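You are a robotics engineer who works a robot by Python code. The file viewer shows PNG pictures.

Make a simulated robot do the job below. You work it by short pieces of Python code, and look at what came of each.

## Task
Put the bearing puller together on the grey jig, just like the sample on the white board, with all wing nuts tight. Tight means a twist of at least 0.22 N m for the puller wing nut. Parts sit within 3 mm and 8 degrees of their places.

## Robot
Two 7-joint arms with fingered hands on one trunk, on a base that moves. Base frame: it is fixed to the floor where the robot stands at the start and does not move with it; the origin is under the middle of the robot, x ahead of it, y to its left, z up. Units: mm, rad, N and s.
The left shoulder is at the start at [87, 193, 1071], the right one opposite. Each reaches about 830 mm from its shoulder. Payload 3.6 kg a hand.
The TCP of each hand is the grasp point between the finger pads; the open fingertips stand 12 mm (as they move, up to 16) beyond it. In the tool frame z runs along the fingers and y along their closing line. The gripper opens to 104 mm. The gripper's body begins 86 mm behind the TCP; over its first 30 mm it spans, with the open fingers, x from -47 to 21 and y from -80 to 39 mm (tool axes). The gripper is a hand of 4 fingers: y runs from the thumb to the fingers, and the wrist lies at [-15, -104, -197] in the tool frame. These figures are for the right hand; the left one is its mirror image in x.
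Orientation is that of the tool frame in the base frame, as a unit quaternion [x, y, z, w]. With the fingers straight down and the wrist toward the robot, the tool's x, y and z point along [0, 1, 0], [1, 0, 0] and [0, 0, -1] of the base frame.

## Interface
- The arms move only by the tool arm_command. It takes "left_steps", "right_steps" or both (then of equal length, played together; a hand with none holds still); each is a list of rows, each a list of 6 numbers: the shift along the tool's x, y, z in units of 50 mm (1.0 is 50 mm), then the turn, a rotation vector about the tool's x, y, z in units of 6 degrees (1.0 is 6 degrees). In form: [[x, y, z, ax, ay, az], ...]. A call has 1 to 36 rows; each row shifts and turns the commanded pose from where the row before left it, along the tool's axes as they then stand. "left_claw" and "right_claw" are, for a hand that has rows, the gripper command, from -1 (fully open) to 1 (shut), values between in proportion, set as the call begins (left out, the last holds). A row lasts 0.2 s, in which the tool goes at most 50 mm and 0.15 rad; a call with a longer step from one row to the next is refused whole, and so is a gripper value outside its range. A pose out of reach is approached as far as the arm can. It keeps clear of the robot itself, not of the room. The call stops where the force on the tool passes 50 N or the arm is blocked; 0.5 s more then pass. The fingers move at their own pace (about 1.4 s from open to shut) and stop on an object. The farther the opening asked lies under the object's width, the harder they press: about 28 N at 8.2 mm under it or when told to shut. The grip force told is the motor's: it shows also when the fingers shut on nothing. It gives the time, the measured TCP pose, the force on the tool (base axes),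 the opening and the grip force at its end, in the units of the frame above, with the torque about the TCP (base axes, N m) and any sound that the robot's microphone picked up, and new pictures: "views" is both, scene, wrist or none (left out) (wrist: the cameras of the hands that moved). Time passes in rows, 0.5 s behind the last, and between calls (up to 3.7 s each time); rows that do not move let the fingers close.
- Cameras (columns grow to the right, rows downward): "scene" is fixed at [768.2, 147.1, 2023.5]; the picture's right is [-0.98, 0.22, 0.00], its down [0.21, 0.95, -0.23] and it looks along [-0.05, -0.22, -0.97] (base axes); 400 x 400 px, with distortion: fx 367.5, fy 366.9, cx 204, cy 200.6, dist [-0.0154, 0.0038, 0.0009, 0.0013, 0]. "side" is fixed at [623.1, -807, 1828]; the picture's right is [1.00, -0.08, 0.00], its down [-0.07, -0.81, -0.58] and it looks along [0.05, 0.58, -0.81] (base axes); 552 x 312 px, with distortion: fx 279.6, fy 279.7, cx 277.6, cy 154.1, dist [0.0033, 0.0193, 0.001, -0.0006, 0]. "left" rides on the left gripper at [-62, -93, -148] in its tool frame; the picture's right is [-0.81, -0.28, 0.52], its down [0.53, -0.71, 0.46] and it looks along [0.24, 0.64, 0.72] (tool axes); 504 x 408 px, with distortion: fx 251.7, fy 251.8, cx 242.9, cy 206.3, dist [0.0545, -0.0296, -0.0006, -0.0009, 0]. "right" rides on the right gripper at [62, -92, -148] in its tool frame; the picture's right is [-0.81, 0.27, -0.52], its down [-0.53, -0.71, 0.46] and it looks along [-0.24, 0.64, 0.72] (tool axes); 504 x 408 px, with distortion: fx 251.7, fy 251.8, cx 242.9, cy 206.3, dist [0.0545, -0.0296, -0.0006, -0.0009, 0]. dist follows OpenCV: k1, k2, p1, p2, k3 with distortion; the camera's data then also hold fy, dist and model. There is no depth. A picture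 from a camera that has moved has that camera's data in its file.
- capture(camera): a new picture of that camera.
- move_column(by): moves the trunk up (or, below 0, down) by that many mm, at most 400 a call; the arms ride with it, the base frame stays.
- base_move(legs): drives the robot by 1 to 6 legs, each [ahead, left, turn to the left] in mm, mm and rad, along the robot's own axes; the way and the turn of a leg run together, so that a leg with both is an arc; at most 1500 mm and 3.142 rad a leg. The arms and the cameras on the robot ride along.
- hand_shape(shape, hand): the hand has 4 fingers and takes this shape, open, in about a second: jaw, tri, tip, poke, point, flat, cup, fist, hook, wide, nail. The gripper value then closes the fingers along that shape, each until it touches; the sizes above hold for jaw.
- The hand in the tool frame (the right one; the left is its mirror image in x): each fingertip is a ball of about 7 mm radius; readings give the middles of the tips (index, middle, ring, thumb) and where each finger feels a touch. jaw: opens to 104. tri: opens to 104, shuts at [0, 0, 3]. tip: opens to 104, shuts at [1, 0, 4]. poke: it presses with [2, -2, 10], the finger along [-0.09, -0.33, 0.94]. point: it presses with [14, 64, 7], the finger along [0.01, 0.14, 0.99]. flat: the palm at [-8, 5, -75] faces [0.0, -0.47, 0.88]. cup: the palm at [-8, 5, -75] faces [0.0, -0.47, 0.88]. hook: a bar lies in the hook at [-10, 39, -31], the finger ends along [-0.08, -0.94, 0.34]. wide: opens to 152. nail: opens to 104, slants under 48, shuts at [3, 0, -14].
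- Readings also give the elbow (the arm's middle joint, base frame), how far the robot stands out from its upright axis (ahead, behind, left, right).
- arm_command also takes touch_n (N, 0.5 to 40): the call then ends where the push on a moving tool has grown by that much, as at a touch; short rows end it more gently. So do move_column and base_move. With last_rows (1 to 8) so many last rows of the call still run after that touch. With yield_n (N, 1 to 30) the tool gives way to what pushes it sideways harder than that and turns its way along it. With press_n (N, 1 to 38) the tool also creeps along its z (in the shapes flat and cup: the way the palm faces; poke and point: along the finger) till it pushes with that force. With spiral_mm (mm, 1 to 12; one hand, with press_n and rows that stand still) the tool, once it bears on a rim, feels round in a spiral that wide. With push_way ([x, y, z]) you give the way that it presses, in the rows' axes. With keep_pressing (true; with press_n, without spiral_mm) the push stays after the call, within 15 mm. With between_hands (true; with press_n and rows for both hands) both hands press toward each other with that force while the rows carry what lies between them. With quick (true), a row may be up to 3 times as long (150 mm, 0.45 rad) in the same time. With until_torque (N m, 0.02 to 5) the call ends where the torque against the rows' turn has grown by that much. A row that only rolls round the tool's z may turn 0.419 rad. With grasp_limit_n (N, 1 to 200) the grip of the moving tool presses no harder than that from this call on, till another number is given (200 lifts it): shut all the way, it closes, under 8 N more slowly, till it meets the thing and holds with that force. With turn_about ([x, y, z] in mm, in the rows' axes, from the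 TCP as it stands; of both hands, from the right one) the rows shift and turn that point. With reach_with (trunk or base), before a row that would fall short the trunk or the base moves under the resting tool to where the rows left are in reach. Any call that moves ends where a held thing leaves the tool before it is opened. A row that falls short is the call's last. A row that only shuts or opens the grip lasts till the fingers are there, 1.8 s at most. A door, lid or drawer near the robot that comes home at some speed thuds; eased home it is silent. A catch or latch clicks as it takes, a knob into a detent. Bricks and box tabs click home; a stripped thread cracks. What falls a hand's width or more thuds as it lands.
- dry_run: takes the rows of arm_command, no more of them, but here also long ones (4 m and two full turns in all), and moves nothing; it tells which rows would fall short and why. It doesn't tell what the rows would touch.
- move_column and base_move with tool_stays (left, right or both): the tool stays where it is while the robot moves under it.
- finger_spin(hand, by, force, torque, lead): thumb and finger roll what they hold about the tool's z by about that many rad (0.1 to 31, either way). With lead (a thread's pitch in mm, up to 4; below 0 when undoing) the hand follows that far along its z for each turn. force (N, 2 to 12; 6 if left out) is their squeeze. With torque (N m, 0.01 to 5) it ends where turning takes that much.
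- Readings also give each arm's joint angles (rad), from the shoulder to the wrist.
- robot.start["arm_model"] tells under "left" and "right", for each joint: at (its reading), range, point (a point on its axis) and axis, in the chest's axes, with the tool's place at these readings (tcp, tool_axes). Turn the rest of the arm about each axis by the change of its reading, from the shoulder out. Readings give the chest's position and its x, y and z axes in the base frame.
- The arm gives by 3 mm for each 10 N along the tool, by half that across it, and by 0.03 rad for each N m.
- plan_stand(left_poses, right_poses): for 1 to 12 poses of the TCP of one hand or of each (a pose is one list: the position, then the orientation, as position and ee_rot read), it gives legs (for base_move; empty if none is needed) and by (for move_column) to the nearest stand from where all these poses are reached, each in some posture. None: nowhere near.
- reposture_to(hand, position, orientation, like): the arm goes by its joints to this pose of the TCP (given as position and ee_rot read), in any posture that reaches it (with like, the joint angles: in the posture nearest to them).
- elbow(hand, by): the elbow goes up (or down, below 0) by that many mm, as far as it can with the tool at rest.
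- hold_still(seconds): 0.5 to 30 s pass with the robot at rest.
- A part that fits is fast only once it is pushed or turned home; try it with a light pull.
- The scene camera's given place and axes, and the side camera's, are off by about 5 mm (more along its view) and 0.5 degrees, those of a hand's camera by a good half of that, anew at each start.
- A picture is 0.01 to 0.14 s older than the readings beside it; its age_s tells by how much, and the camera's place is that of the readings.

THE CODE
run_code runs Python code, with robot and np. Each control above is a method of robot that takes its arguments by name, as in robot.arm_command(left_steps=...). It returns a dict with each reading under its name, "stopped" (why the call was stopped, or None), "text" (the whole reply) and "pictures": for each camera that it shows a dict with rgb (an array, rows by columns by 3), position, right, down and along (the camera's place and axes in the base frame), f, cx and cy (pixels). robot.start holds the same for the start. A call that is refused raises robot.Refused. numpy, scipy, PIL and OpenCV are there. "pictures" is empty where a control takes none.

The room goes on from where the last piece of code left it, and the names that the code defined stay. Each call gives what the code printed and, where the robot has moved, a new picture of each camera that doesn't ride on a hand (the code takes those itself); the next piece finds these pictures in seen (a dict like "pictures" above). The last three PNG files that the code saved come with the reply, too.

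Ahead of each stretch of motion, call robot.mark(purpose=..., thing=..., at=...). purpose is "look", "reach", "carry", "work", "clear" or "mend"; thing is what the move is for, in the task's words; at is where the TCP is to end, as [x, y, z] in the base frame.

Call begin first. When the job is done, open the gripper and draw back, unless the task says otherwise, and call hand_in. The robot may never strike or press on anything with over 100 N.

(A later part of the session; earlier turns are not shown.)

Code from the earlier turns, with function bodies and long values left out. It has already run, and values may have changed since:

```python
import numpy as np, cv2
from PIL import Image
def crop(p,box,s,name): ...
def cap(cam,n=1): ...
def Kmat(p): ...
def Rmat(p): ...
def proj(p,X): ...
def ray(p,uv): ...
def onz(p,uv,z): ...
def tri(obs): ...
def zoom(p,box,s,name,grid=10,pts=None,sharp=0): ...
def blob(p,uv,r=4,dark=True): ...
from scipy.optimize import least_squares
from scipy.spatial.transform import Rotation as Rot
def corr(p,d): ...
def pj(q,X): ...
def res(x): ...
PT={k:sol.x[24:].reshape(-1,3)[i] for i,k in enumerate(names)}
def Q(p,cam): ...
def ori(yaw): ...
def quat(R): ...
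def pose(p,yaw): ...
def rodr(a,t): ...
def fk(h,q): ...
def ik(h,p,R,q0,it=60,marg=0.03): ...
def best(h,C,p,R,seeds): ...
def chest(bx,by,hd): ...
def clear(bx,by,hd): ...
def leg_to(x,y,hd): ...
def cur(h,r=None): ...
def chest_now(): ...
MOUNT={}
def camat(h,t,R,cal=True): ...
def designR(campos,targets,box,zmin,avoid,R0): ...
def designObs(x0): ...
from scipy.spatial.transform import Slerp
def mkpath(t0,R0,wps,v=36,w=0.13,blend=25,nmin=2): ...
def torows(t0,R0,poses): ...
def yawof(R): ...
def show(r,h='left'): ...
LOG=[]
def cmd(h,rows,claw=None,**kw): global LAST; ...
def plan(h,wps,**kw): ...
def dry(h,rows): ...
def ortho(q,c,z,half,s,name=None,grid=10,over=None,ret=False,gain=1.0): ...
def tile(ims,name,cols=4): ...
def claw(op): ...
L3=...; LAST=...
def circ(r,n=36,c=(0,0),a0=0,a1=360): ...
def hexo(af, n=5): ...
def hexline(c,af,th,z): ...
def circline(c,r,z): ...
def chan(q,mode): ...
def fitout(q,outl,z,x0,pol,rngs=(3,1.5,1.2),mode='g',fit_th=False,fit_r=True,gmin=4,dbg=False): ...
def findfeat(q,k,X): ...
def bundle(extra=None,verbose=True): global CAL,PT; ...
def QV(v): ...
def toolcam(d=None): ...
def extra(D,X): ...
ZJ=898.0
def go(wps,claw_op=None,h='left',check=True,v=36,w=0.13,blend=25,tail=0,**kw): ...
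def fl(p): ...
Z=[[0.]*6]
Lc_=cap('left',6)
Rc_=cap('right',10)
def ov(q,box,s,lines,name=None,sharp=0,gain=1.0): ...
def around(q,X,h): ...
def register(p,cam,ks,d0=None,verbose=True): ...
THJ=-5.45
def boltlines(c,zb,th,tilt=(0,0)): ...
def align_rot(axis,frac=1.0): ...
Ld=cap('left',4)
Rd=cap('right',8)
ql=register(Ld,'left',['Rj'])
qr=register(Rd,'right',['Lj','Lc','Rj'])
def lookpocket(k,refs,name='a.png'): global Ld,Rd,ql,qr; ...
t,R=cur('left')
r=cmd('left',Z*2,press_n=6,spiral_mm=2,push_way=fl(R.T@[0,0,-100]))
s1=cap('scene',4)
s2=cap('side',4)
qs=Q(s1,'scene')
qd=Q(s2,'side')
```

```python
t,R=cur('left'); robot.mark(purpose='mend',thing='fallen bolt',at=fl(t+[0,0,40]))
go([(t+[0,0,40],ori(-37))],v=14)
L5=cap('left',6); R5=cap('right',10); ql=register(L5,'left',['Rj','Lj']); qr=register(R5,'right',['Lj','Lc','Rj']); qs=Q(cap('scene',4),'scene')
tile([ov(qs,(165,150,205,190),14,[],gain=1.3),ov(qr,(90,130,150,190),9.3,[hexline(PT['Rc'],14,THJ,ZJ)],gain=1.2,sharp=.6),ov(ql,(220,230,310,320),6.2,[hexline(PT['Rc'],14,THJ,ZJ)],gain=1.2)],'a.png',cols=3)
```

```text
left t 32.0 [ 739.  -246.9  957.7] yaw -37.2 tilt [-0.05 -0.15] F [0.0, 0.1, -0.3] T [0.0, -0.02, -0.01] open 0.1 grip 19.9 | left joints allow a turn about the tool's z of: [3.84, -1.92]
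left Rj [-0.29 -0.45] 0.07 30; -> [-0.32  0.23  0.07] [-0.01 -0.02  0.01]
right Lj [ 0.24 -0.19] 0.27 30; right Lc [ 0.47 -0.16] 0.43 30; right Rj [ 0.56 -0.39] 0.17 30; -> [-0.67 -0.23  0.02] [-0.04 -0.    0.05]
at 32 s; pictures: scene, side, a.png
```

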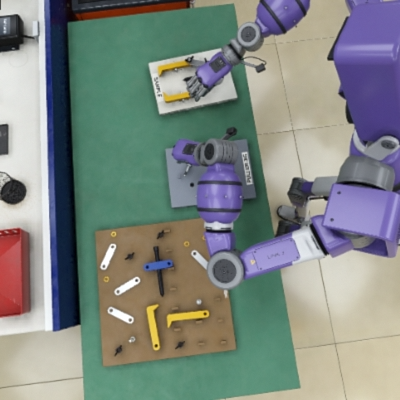

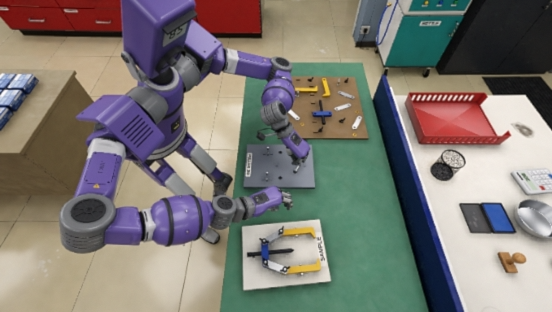

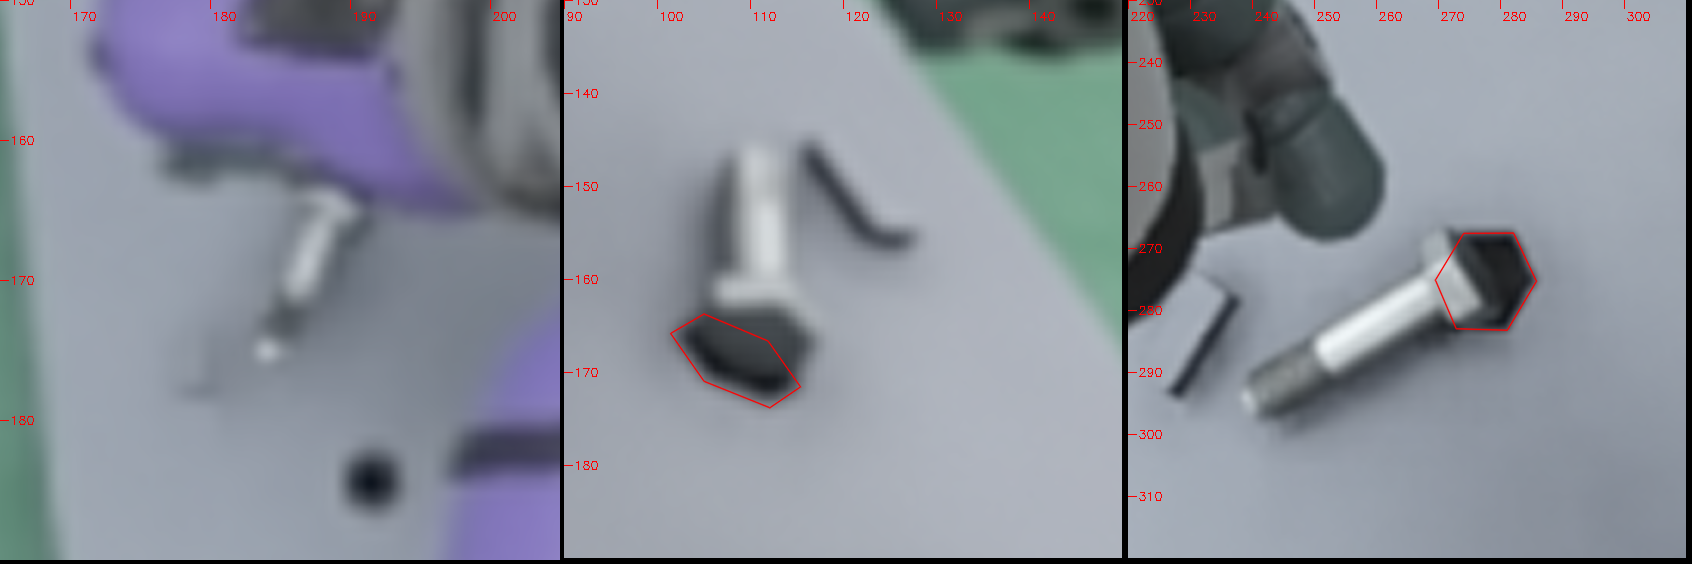

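```python
print(LAST['left_fingertips'])
ortho(ql,(756,-228),ZJ+4,32,14,'a.png',grid=5,over=[hexline(PT['Rc'],14,THJ,ZJ)])
print('tip',tri([(ql,np.array([239.8,294.3])),(qs,np.array([184,175.]))]))
tc=toolcam()
def ball(c,r,q):
    d=np.array(c,float)-q['position']; d/=np.linalg.norm(d); a=np.cross(d,[0,0,1.]); a/=np.linalg.norm(a); b=np.cross(d,a); an=np.linspace(0,2*np.pi,41)
    return np.array(c)+r*(np.outer(np.cos(an),a)+np.outer(np.sin(an),b))
ims=[]
for P_,tips in [(L3,[[0.3,24.3,3.7],[-0.2,-24.7,3.3]]),(Lc_,[[-0.4,7.7,4.2],[-0.2,-9.2,3.0]])]:
    q=dict(tc); q['f32']=P_['f32']; ims.append(ov(q,(220,215,285,305),8,[ball(c,7,q) for c in tips],gain=1.4))
t,R=cur('left',LOG[3]); print(t)
q=register(Rc_,'right',['Lj','Lc','Rj'],verbose=False); ims.append(ov(q,(95,115,160,180),10,[ball(t+R@c,7,q) for c in [[-0.4,7.7,4.2],[-0.2,-9.2,3.0]]],gain=1.5,sharp=.6))
tile(ims,'b.png',cols=3)
```

```text
[[-4.3, -7.1, -1.8], [9.3, -1.8, -58.4], [24.8, -4.8, -66.4], [6.4, 5.3, -1.6]]
tip (array([ 764.73853213, -213.76317848,  903.16763287]), [array([-0.04, -0.36]), array([0.07, 0.07])])
[ 742.4 -246.3  932.4]
at 32 s; pictures: a.png, b.png
```

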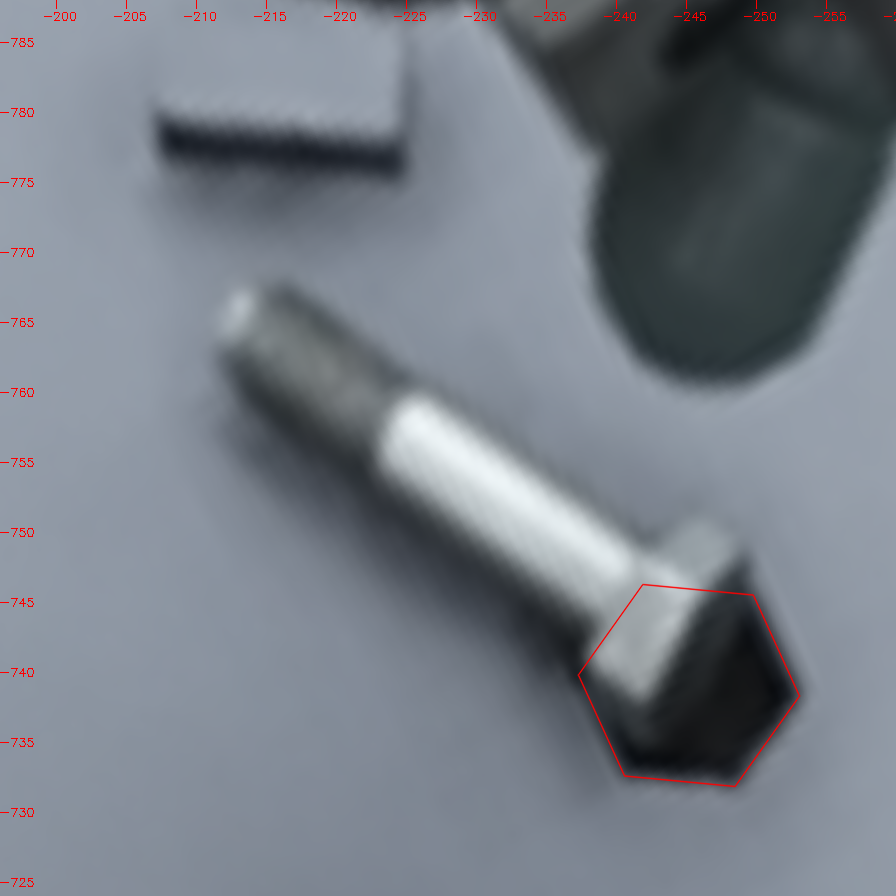

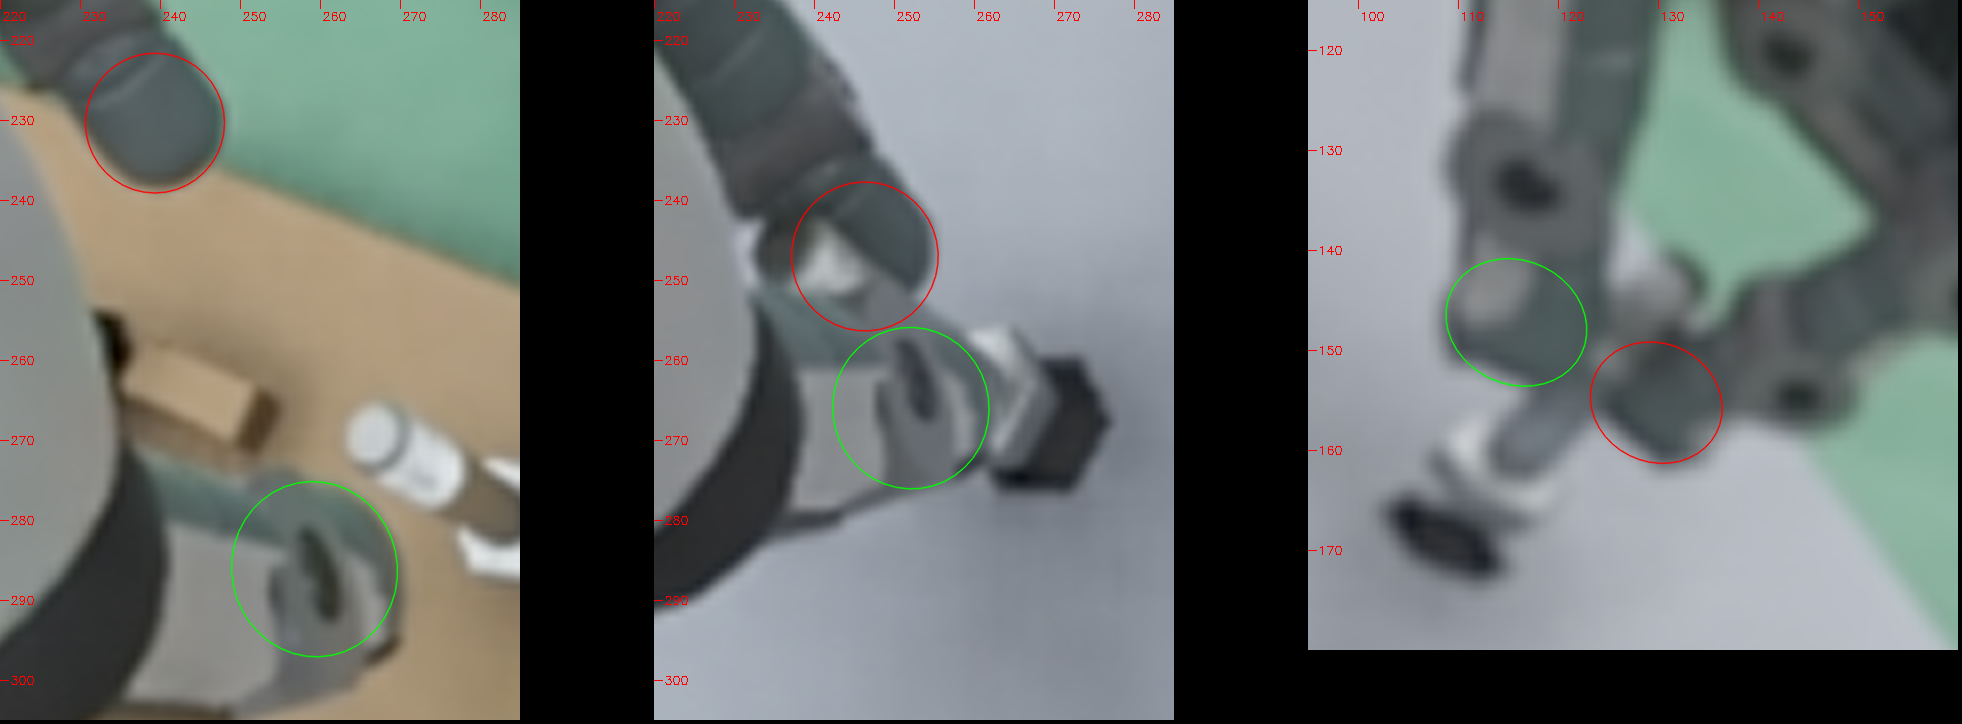

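```python
def lean(yaw,deg):  # fingers down, then turned about the tool's y; deg>0: the wrist goes toward the tool's +x
    return ori(yaw)@rodr([0,1,0],-np.radians(deg))
print(lean(-36,25).round(2))
C=chest_now()
def ikchk(p,R,q0=None,h='left'):
    C=chest_now(); q,e,pts=ik(h,C[1].T@(np.array(p,float)-C[0]),C[1].T@R,np.array(LAST[h+'_joint angles']) if q0 is None else q0,it=200)
    print('ik',round(e,4),q.round(2),'elbow',(C[0]+C[1]@pts[3]).round(0),'wrist',(C[0]+C[1]@pts[5]).round(0),'cam',(p+R@MOUNT[h][0]).round(0)); return q
ikchk(np.array([757,-224,900.]),lean(-36,28))
for k in ['Rc','Lc','Lj']:
    for yw in (-6,-36,-66):
        print(k,yw,end=' '); ikchk(np.r_[PT[k][:2],922],lean(yw,-58))
```

```text
[[ 0.53  0.81 -0.25]
 [ 0.73 -0.59 -0.34]
 [-0.42  0.   -0.91]]
ik 0.0 [ 1.19  0.96 -1.04  1.97  0.87 -0.83  1.07] elbow [ 670.  205. 1076.] wrist [ 735.  -77. 1067.] cam [ 691. -158. 1060.]
Rc -6 ik 0.0001 [ 1.98 -0.16 -2.2   1.11  1.22 -1.96  1.34] elbow [ 637. -144. 1187.] wrist [ 621. -393. 1039.] cam [ 633. -393.  948.]
Rc -36 ik 0.0 [ 1.93  0.08 -2.06  1.65  0.71 -1.97  1.21] elbow [ 681.  -87. 1176.] wrist [ 563. -313. 1039.] cam [ 573. -319.  948.]
Rc -66 ik 0.0004 [ 1.65  0.44 -1.8   2.04  0.05 -1.81  0.68] elbow [ 706.   23. 1104.] wrist [ 553. -215. 1039.] cam [ 559. -226.  948.]
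Lc -6 ik 0.0001 [ 2.07  0.02 -2.26  1.46  1.27 -1.94  1.51] elbow [ 674. -101. 1214.] wrist [ 627. -327. 1039.] cam [ 639. -328.  948.]
Lc -36 ik 0.0 [ 2.01  0.23 -2.16  1.9   0.73 -1.97  1.34] elbow [ 704.  -45. 1197.] wrist [ 569. -247. 1039.] cam [ 580. -254.  948.]
Lc -66 ik 0.0008 [ 1.61  0.65 -1.81  2.23 -0.05 -1.8   0.66] elbow [ 710.   90. 1102.] wrist [ 559. -149. 1039.] cam [ 565. -160.  948.]
Lj -6 ik 0.0002 [ 2.11  0.02 -2.28  1.71  1.39 -1.97  1.76] elbow [ 674. -100. 1227.] wrist [ 572. -295. 1039.] cam [ 584. -295.  948.]
Lj -36 ik 0.0001 [ 2.18  0.04 -2.37  2.09  1.03 -1.9   1.72] elbow [ 677.  -93. 1246.] wrist [ 514. -215. 1039.] cam [ 524. -221.  948.]
Lj -66 ik 0.0004 [ 1.36  0.66 -1.7   2.4  -0.26 -1.98  0.52] elbow [ 683.  111. 1049.] wrist [ 504. -117. 1039.] cam [ 510. -127.  948.]
at 32 s; pictures: none, as the robot has not moved
```

```python
BL=np.array([757.2,-224.2]); YB=-35.8
robot.mark(purpose='mend',thing='fallen bolt',at=[*fl(BL),900.0])
r=robot.hand_shape(shape='nail',hand='left'); LAST=r; show(r); print(r['left_fingertips'])
R=lean(YB,24); NP=np.array([-2,0,-5.])
r=go([(np.r_[BL,ZJ+32]-R@NP,R)],18,v=14,w=0.1,tail=2); print(r['left_fingertips'])
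L6=cap('left',6); R6=cap('right',10); zoom(L6,(150,150,330,340),5,'a.png',grid=20); zoom(R6,(60,20,260,200),5,'b.png',grid=20,sharp=.6)
```

```text
left t 32.9 [ 739.  -246.9  957.4] yaw -37.3 tilt [ 0.05 -0.1 ] F [0.0, -0.9, -0.8] T [0.0, 0.01, 0.0] open 93.1 grip 0.1 | 
[[0.3, 53.9, 3.7], [8.9, -3.8, -51.2], [25.4, -7.4, -56.4], [1.0, -54.0, 2.6]]
left t 35.1 [ 756.7 -224.9  925.4] yaw -35.8 tilt [-13.6  -18.92] F [0.0, 0.4, -0.1] T [0.01, -0.02, 0.0] open 19.3 grip 0.0 | left joints allow a turn about the tool's z of: [3.491, -2.269]
[[-3.2, 15.9, -13.8], [9.5, -4.2, -47.0], [24.4, -7.0, -56.2], [-1.5, -18.6, -15.8]]
at 35 s; pictures: scene, side, a.png, b.png
```

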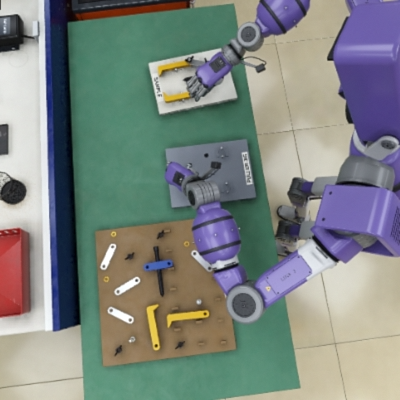

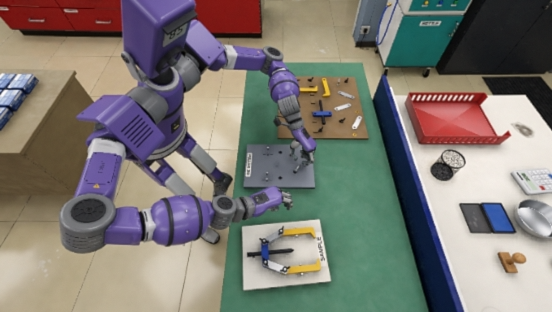

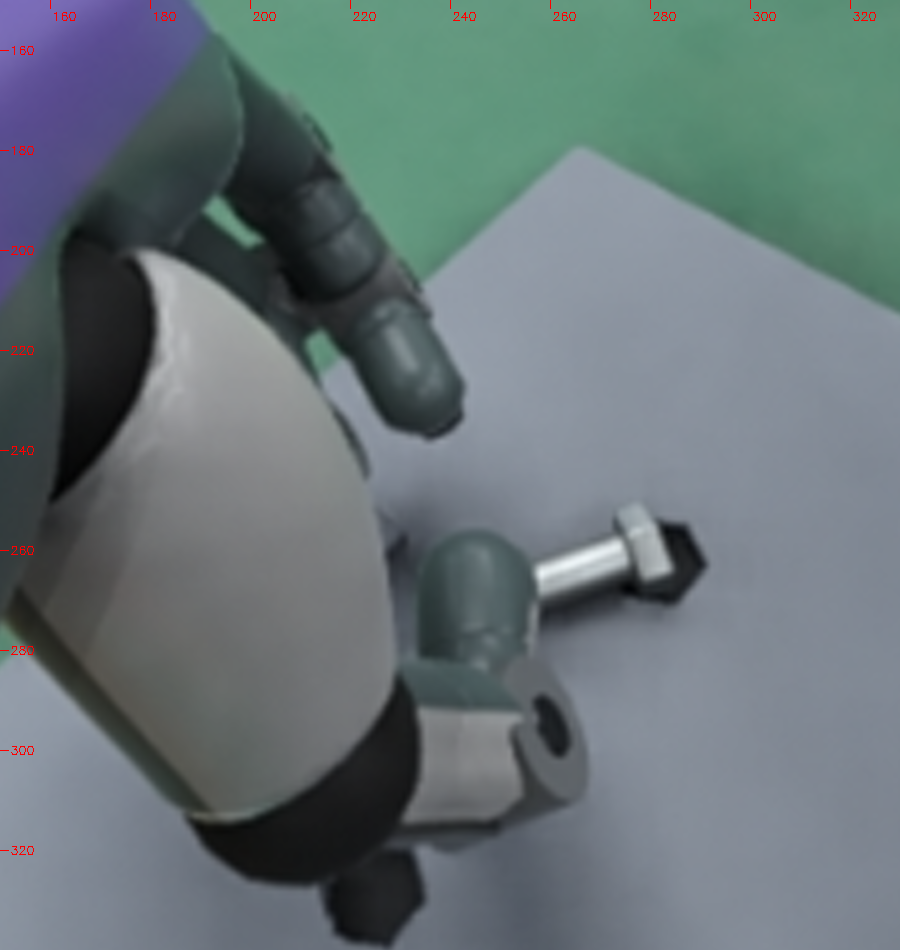

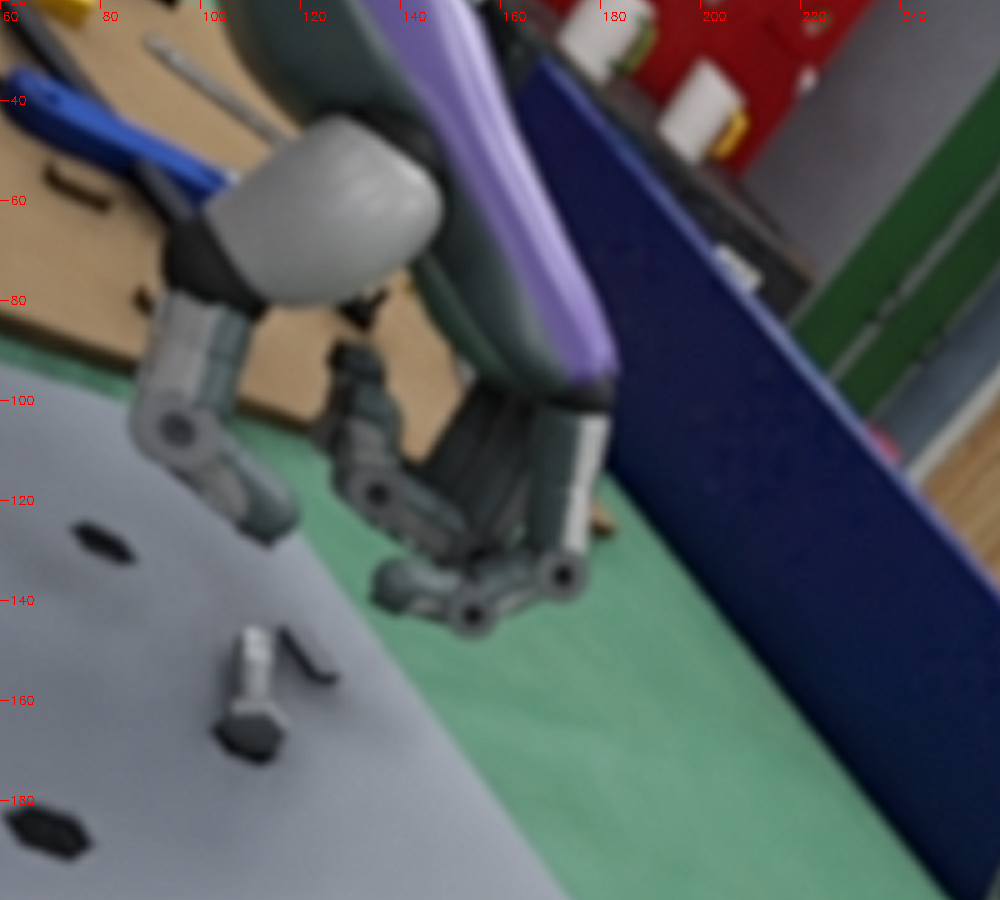

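```python
def mid(r=None):
    f=np.array((r or LAST)['left_fingertips']); return (f[0]+f[3])/2
t,R=cur('left'); M=mid(); R=lean(YB,24)
p1=np.r_[BL,ZJ+12]-R@M
poses=mkpath(t,cur('left')[1],[(p1,R)],v=10)+[(p1-[0,0,k],R) for k in (1.5,3,4.5,6,7.5)]
r=cmd('left',torows(t,cur('left')[1],poses),touch_n=2.5); t,R=cur('left'); f=np.array(r['left_fingertips']); print(f,(t+f@R.T).round(1))
L7=cap('left',6); R7=cap('right',10); zoom(L7,(200,190,310,300),8,'a.png',grid=20); zoom(R7,(60,90,180,200),8,'b.png',grid=20,sharp=.6)
```

```text
left t 37.9 [ 756.4 -229.1  891.6] yaw -35.8 tilt [-13.6  -18.92] F [-0.5, 0.7, 0.4] T [-0.01, 0.03, -0.01] open 18.3 grip 0.0 | left joints allow a turn about the tool's z of: [0.524, -2.269] / stopped in row 10 (left hand): the force on the tool changed by as much as was asked; the commanded pose now lies on the row's line, as far along as the tool got
[[ -3.2  15.9 -13.8]
 [  9.5  -4.2 -47. ]
 [ 24.4  -7.  -56.2]
 [ -3.1 -16.9 -15. ]] [[ 770.9 -236.2  905.5]
 [ 769.2 -204.1  930.7]
 [ 777.1 -188.4  933. ]
 [ 744.6 -216.6  906.6]]
at 38 s; pictures: scene, side, a.png, b.png
```

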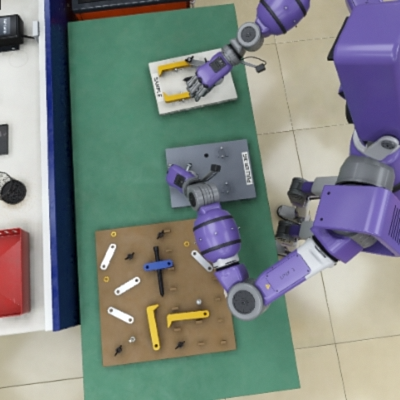

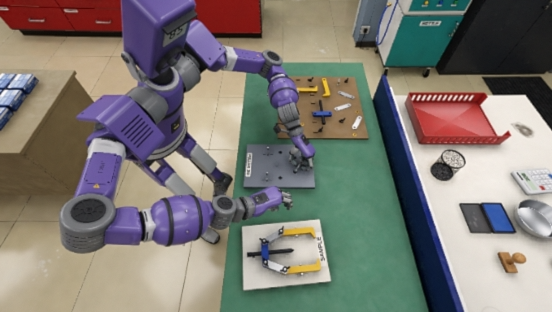

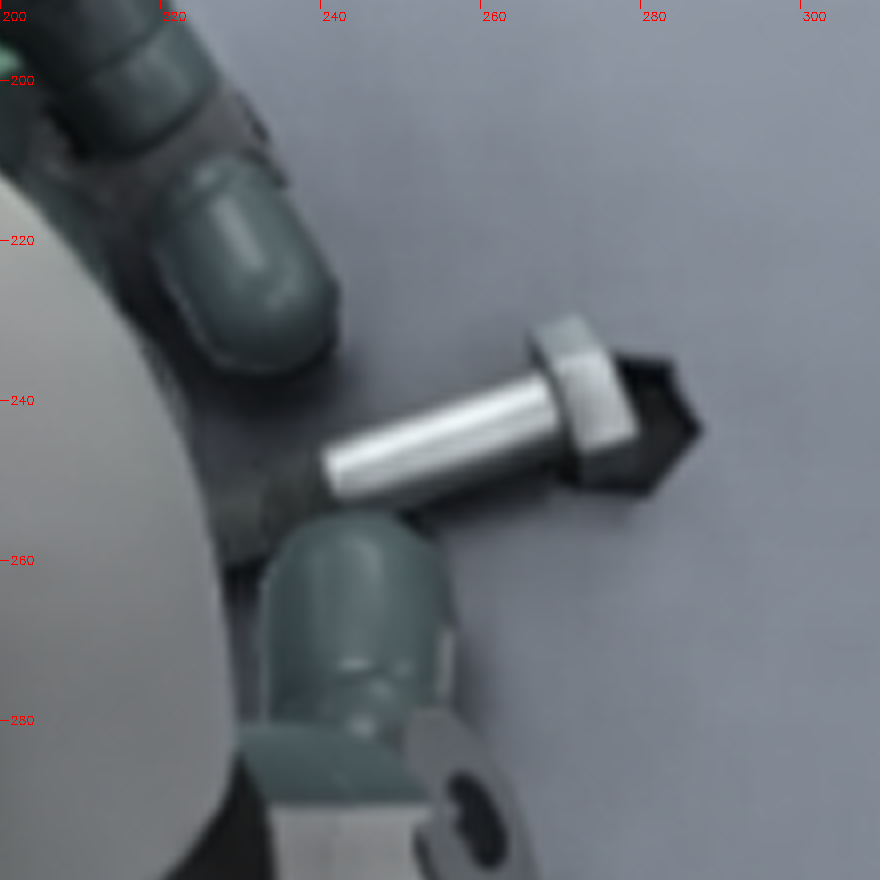

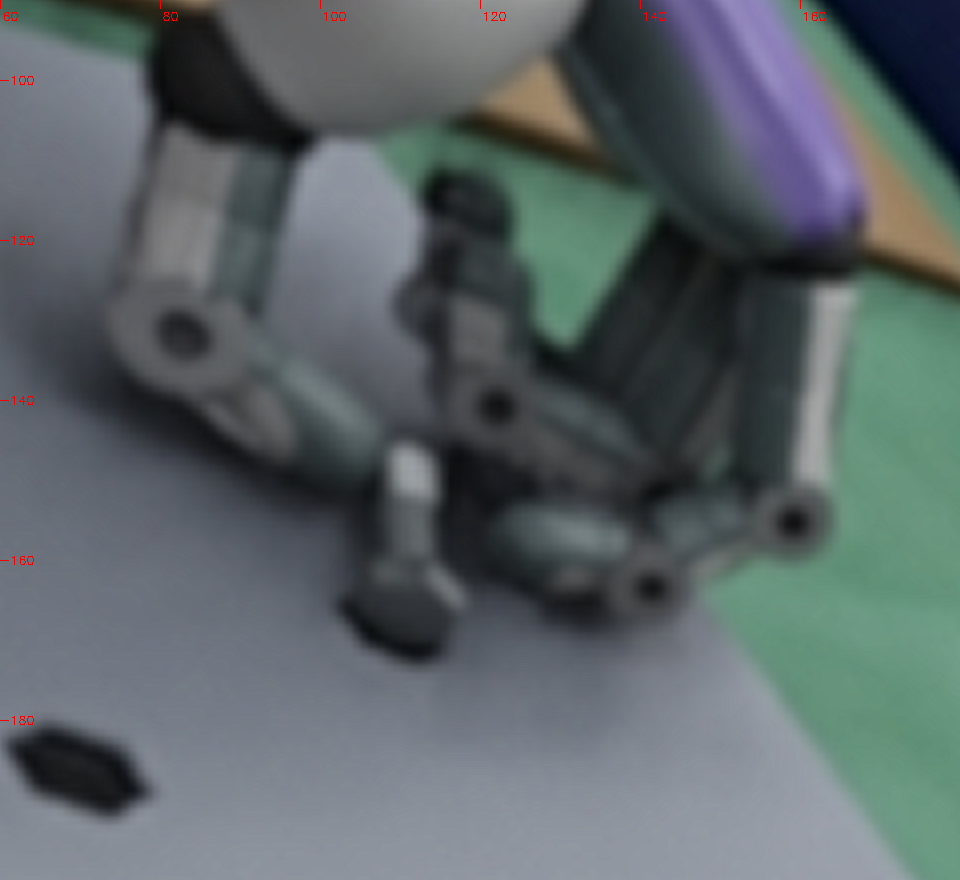

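```python
t,R=cur('left'); dn=[float(x) for x in R.T@[0,0,-1.]]
r=cmd('left',Z*3,claw=1,grasp_limit_n=5,press_n=3,push_way=dn); print(r['left_fingertips'])
t,R=cur('left')
r=cmd('left',torows(t,R,[(t+[0,0,k],R) for k in (4,10,18,24)])); print(r['left_fingertips'])
L7=cap('left',6); R7=cap('right',10); zoom(L7,(200,190,310,300),8,'a.png',grid=20); zoom(R7,(70,80,190,190),8,'b.png',grid=20,sharp=.6)
```

```text
left t 39.8 [ 755.5 -228.5  891.4] yaw -35.7 tilt [-13.54 -19.02] F [-0.2, 1.5, 4.2] T [-0.01, -0.01, 0.01] open 3.5 grip 4.9 | left joints allow a turn about the tool's z of: [0.524, -2.269]
[[-3.8, 5.3, -13.7], [8.3, -3.6, -55.0], [25.2, -7.4, -62.6], [-2.6, -10.4, -15.9]]
left t 41.0 [ 756.  -228.8  911.8] yaw -35.8 tilt [-13.6  -18.92] F [-0.3, 0.5, -0.1] T [-0.01, 0.02, -0.01] open 2.9 grip 2.8 | left joints allow a turn about the tool's z of: [0.524, -2.269]
[[-3.9, 7.2, -14.7], [7.5, -4.1, -53.0], [24.8, -5.4, -61.7], [-2.6, -10.4, -15.9]]
at 41 s; pictures: scene, side, a.png, b.png
```

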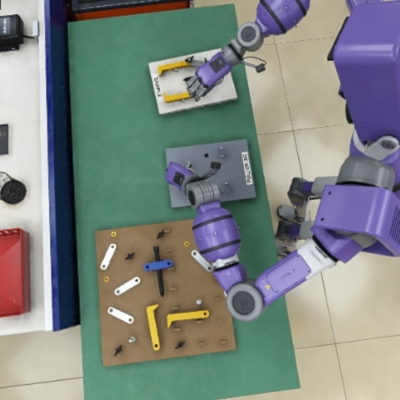

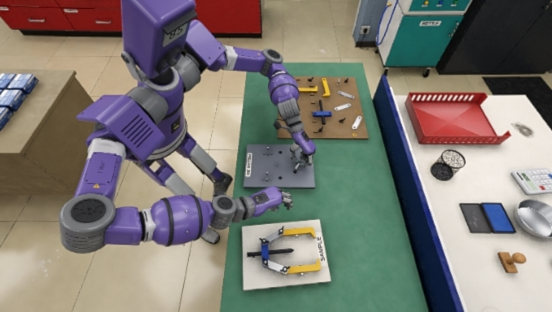

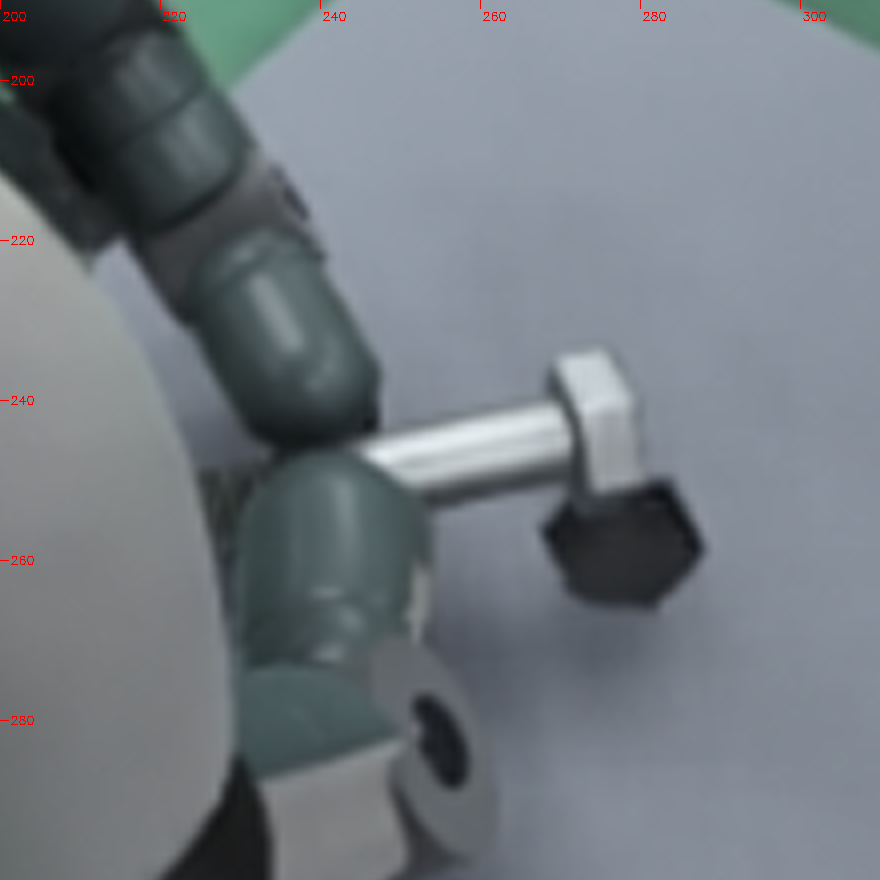

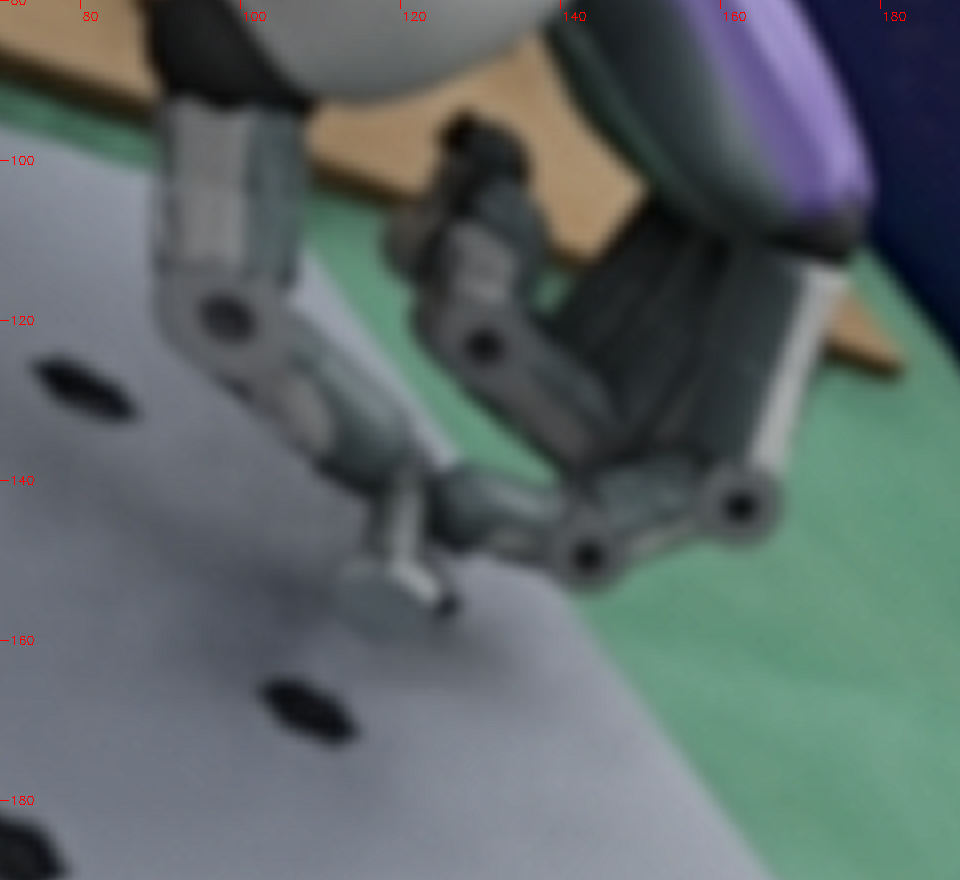

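```python
t,R=cur('left'); ql=register(L7,'left',['Rc','Rj']); qr=register(R7,'right',['Lj','Lc','Rj','Rc'])
def bolt3d(c,Rb,h=4.4,L=39):
    an=np.radians(60*np.arange(7)); hx=np.c_[7.5*np.cos(an),7.5*np.sin(an),np.zeros(7)]; a2=np.linspace(0,2*np.pi,25); ci=np.c_[3.8*np.cos(a2),3.8*np.sin(a2),np.zeros(25)]
    f=lambda X:X@Rb.T+c
    return [(f(hx),0),(f(hx+[0,0,h]),2),(f(ci+[0,0,h]),3),(f(ci+[0,0,25]),3),(f(ci+[0,0,L]),3)]
ax0=np.array([np.cos(np.radians(54)),np.sin(np.radians(54)),0]); Rb0=np.c_[[0,0,1.],np.cross(ax0,[0,0,1.]),ax0]; c0=np.array([742.5,-245,922.])
obsL=[(0,0,(279,239.5)),(0,1,(273.5,241))]
def corner(c,Rb,k,top,h=4.4): a=np.radians(60*k); return c+Rb@[7.5*np.cos(a),7.5*np.sin(a),h*top]
def linedist(q,A,B,uv):
    a,b=pj(q,np.array([A,B])); n=np.array([-(b-a)[1],(b-a)[0]]); return (np.array(uv)-a)@n/np.linalg.norm(n)
bestf=None
for sg in (1,-1):
  for r0 in (-30,0,30):
    def f(x):
        Rb=Rb0@Rot.from_rotvec(x[3:]).as_matrix(); c=x[:3]; r=[]
        for k,tp,uv in [(0,0,(279,239.5)),(0,1,(273.5,241)),(sg,0,(280,250)),(sg,1,(274.5,251.5)),(-sg,0,(275.5,233.5)),(-sg,1,(270,235))]: r+=list((pj(ql,corner(c,Rb,k,tp))[0]-uv)/0.7)
        r+=list((pj(qr,c)[0]-(119.2,154.2))/0.6)
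        r+=[linedist(ql,c,c+Rb[:,2]*30,(250,249))/0.4,linedist(ql,c,c+Rb[:,2]*30,(228,254.5))/1.0,linedist(qr,c,c+Rb[:,2]*30,(120.5,142))/0.7]
        pm=t+R@(mid()+[1,0,3]); d=pm-c; r+=list((d-(d@Rb[:,2])*Rb[:,2])/1.5)
        return np.array(r)
    s=least_squares(f,np.r_[c0,0,0,np.radians(r0)])
    if bestf is None or s.cost<bestf.cost: bestf=s
x=bestf.x; cb=x[:3]; Rb=Rb0@Rot.from_rotvec(x[3:]).as_matrix(); print(bestf.cost,cb.round(1),Rb.round(2)); CBt=R.T@(cb-t); RBt=R.T@Rb; print('tool',CBt.round(1),RBt.round(3))
tile([ov(ql,(215,215,295,285),9,bolt3d(cb,Rb),gain=1.2),ov(qr,(100,120,150,170),12,bolt3d(cb,Rb),gain=1.4,sharp=.6)],'a.png')
```

```text
left Rc [-0.32 -0.61] 0.14 27; left Rj [ 0.05 -0.45] 0.09 30; -> [-0.55  0.06 -0.85] [-0.02 -0.02  0.01]
right Lj [ 0.32 -0.07] 0.26 30; right Lc [0.8  0.08] 0.34 30; right Rj [ 0.49 -0.64] 0.18 30; right Rc [ 0.77 -0.46] 0.18 30; -> [-0.99 -0.51  0.43] [-0.05 -0.01  0.03]
7.235475367207155 [ 740.1 -244.7  921.5] [[-0.28  0.73  0.63]
 [ 0.1  -0.63  0.77]
 [ 0.95  0.28  0.1 ]]
tool [-24.3  -3.6   0.2] [[-0.463 -0.193  0.865]
 [-0.29   0.955  0.058]
 [-0.838 -0.224 -0.498]]
at 41 s; pictures: a.png
```

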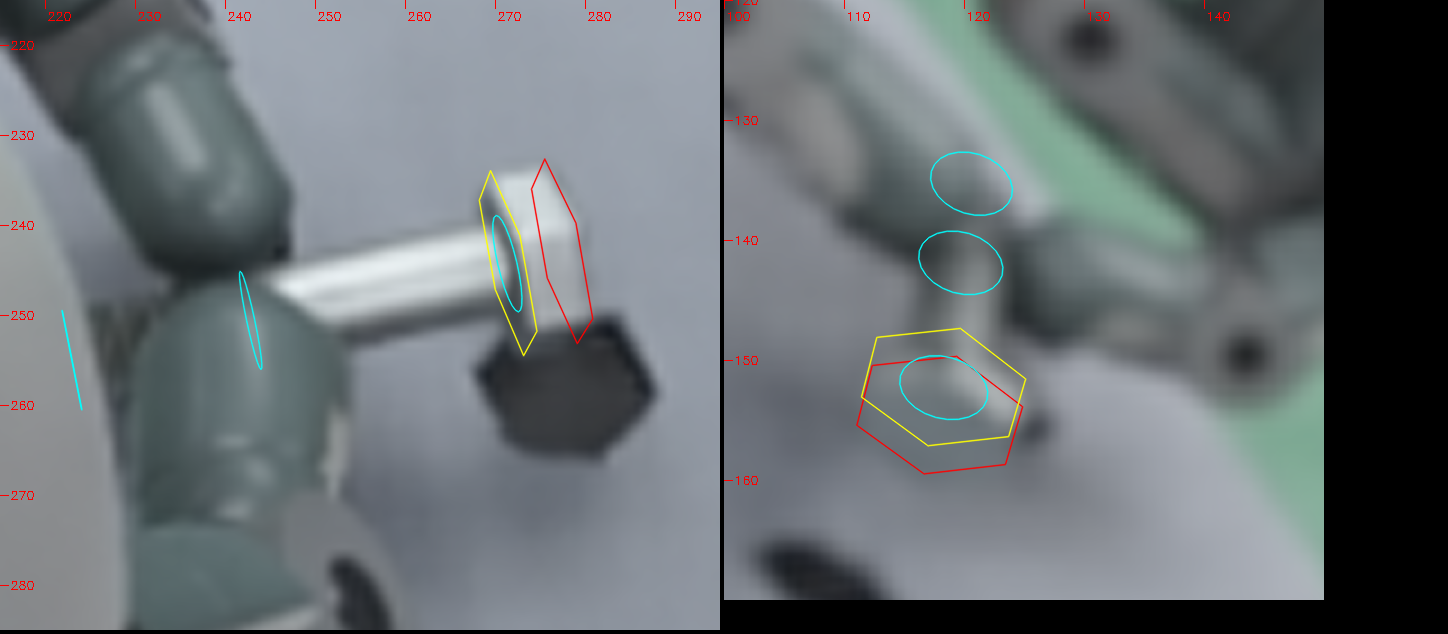

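```python
def upright(RBt,yaw0):
    """tool orientation with the bolt upright and its corners on the pocket's, nearest to yaw0"""
    c=[]
    for k in range(6):
        Rw=rodr([0,0,1],np.radians(THJ+30+60*k)); Rt=Rw@RBt.T; c.append((abs((yawof(Rt)-yaw0+180)%360-180),Rt))
    return min(c,key=lambda a:a[0])[1]
for y0 in (-30,-75):
    Ru=upright(RBt,y0); print(yawof(Ru),Ru.round(2)); pu=np.r_[PT['Rc'][:2],ZJ+10]-Ru@CBt; ikchk(pu,Ru)
Ru=upright(RBt,-70); pu=np.r_[PT['Rc'][:2],ZJ+10]-Ru@CBt
t,R=cur('left'); Rm=Slerp([0,1],Rot.from_matrix([R,Ru]))(0.5).as_matrix()
rows=plan('left',[((t+pu)/2+[0,0,12],Rm),(pu,Ru)],v=20,w=0.09); x=dry('left',rows)
```

```text
-48.56857106748384 [[ 0.34  0.66  0.67]
 [ 0.37 -0.75  0.55]
 [ 0.87  0.06 -0.5 ]]
ik 0.0 [ 1.86  0.23 -2.    1.85  0.38 -1.98  1.05] elbow [ 700.  -44. 1154.] wrist [ 556. -264. 1035.] cam [ 570. -275.  944.]
-48.56857106748384 [[ 0.34  0.66  0.67]
 [ 0.37 -0.75  0.55]
 [ 0.87  0.06 -0.5 ]]
ik 0.0 [ 1.86  0.23 -2.    1.85  0.38 -1.98  1.05] elbow [ 700.  -44. 1154.] wrist [ 556. -264. 1035.] cam [ 570. -275.  944.]
dry 18 every row is in reach
left fingertips at the last pose, as now bent (base frame): [[746.0, -253.0, 934.0], [716.0, -263.0, 964.0], [715.0, -259.0, 983.0], [733.0, -241.0, 935.0]]
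at 41 s; pictures: scene, side
```

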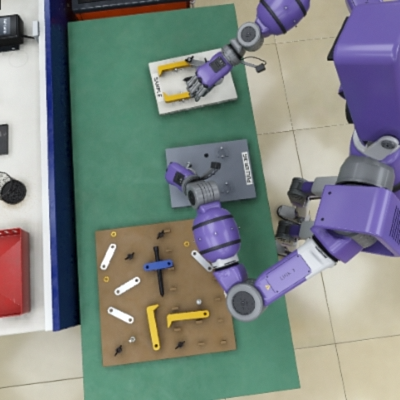

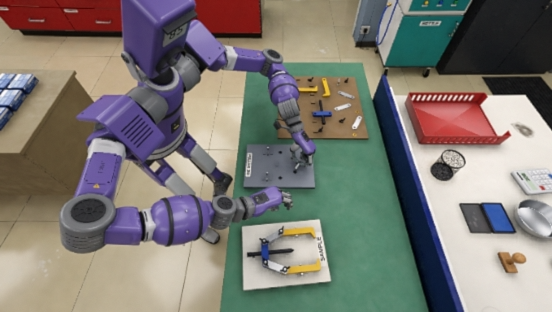

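```python
Ru2=upright(RBt,-105); pu2=np.r_[PT['Rc'][:2],ZJ+10]-Ru2@CBt; print(yawof(Ru2)); ikchk(pu2,Ru2)
Rm2=Slerp([0,1],Rot.from_matrix([R,Ru2]))(0.5).as_matrix()
rows2=plan('left',[((t+pu2)/2+[0,0,12],Rm2),(pu2,Ru2)],v=20,w=0.09); x=dry('left',rows2)
for p_,R_ in [(pu,Ru),(pu2,Ru2)]:
    K=np.array([[-3,55,-30],[-3,45,-70],[-20,30,-90],[-24,-30,-130],[-62,-92,-148],[15,-104,-197],[-3,30,-20]])
    print(pj(qr,p_+K@R_.T).round(0).tolist(),pj(qr,PT['Rc']).round(0))
```

```text
-108.56857106748386
ik 0.0002 [ 1.35  0.93 -1.48  2.19 -0.16 -0.79  0.18] elbow [ 683.  186. 1085.] wrist [ 632.  -94. 1035.] cam [ 630. -112.  944.]
dry 22 every row is in reach
left fingertips at the last pose, as now bent (base frame): [[736.0, -253.0, 935.0], [713.0, -232.0, 964.0], [715.0, -229.0, 983.0], [741.0, -235.0, 935.0]]
[[172.0, 175.0], [173.0, 174.0], [156.0, 184.0], [83.0, 154.0], [-87.0, 155.0], [-69.0, -34.0], [152.0, 163.0]] [[109. 169.]]
[[135.0, 174.0], [107.0, 141.0], [66.0, 123.0], [2.0, 41.0], [-67.0, 11.0], [-16.0, -91.0], [131.0, 163.0]] [[109. 169.]]
at 41 s; pictures: scene, side
```

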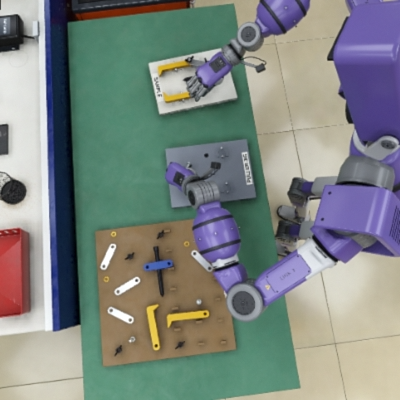

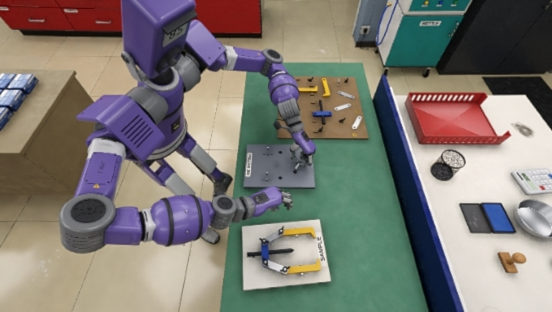

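```python
robot.mark(purpose='mend',thing='fallen bolt, into its pocket',at=fl(pu2-[0,0,12]))
r=cmd('left',rows2+Z); print(r['left_fingertips'])
def boltview(k,refsL,refsR,name='a.png'):
    global L8,R8,ql,qr
    t,R=cur('left'); L8=cap('left',6); R8=cap('right',10); ql=register(L8,'left',refsL) if refsL else Q(L8,'left'); qr=register(R8,'right',refsR)
    ls=bolt3d(t+R@CBt,R@RBt)[:3]+[(hexline(PT[k],14,THJ,ZJ),1)]; c=[*PT[k][:2],ZJ+14]
    tile([ov(ql,around(ql,c,36),9,ls,gain=1.3),ov(qr,around(qr,c,27),12,ls,sharp=.6,gain=1.4),ov(ql,around(ql,c,36),9,[],gain=1.3),ov(qr,around(qr,c,27),12,[],sharp=.6,gain=1.4)],name,cols=2)
boltview('Rc',[],['Rj']); zoom(L8,(0,0,504,408),2,'b.png',grid=50)
```

```text
left t 45.7 [ 752.  -251.   931.1] yaw -108.6 tilt [ 46.56 -17.38] F [0.5, 0.1, 0.1] T [-0.01, 0.0, -0.01] open 2.3 grip 2.8 | left joints allow a turn about the tool's z of: [3.84, -3.491]
[[-4.2, 6.3, -14.3], [7.5, -4.1, -53.0], [24.9, -6.4, -60.9], [-3.2, -12.3, -15.1]]
right Rj [ 0.49 -0.47] 0.18 30; -> [-0.31 -0.18 -0.23] [ 0.02 -0.04  0.01]
at 46 s; pictures: scene, side, a.png, b.png
```

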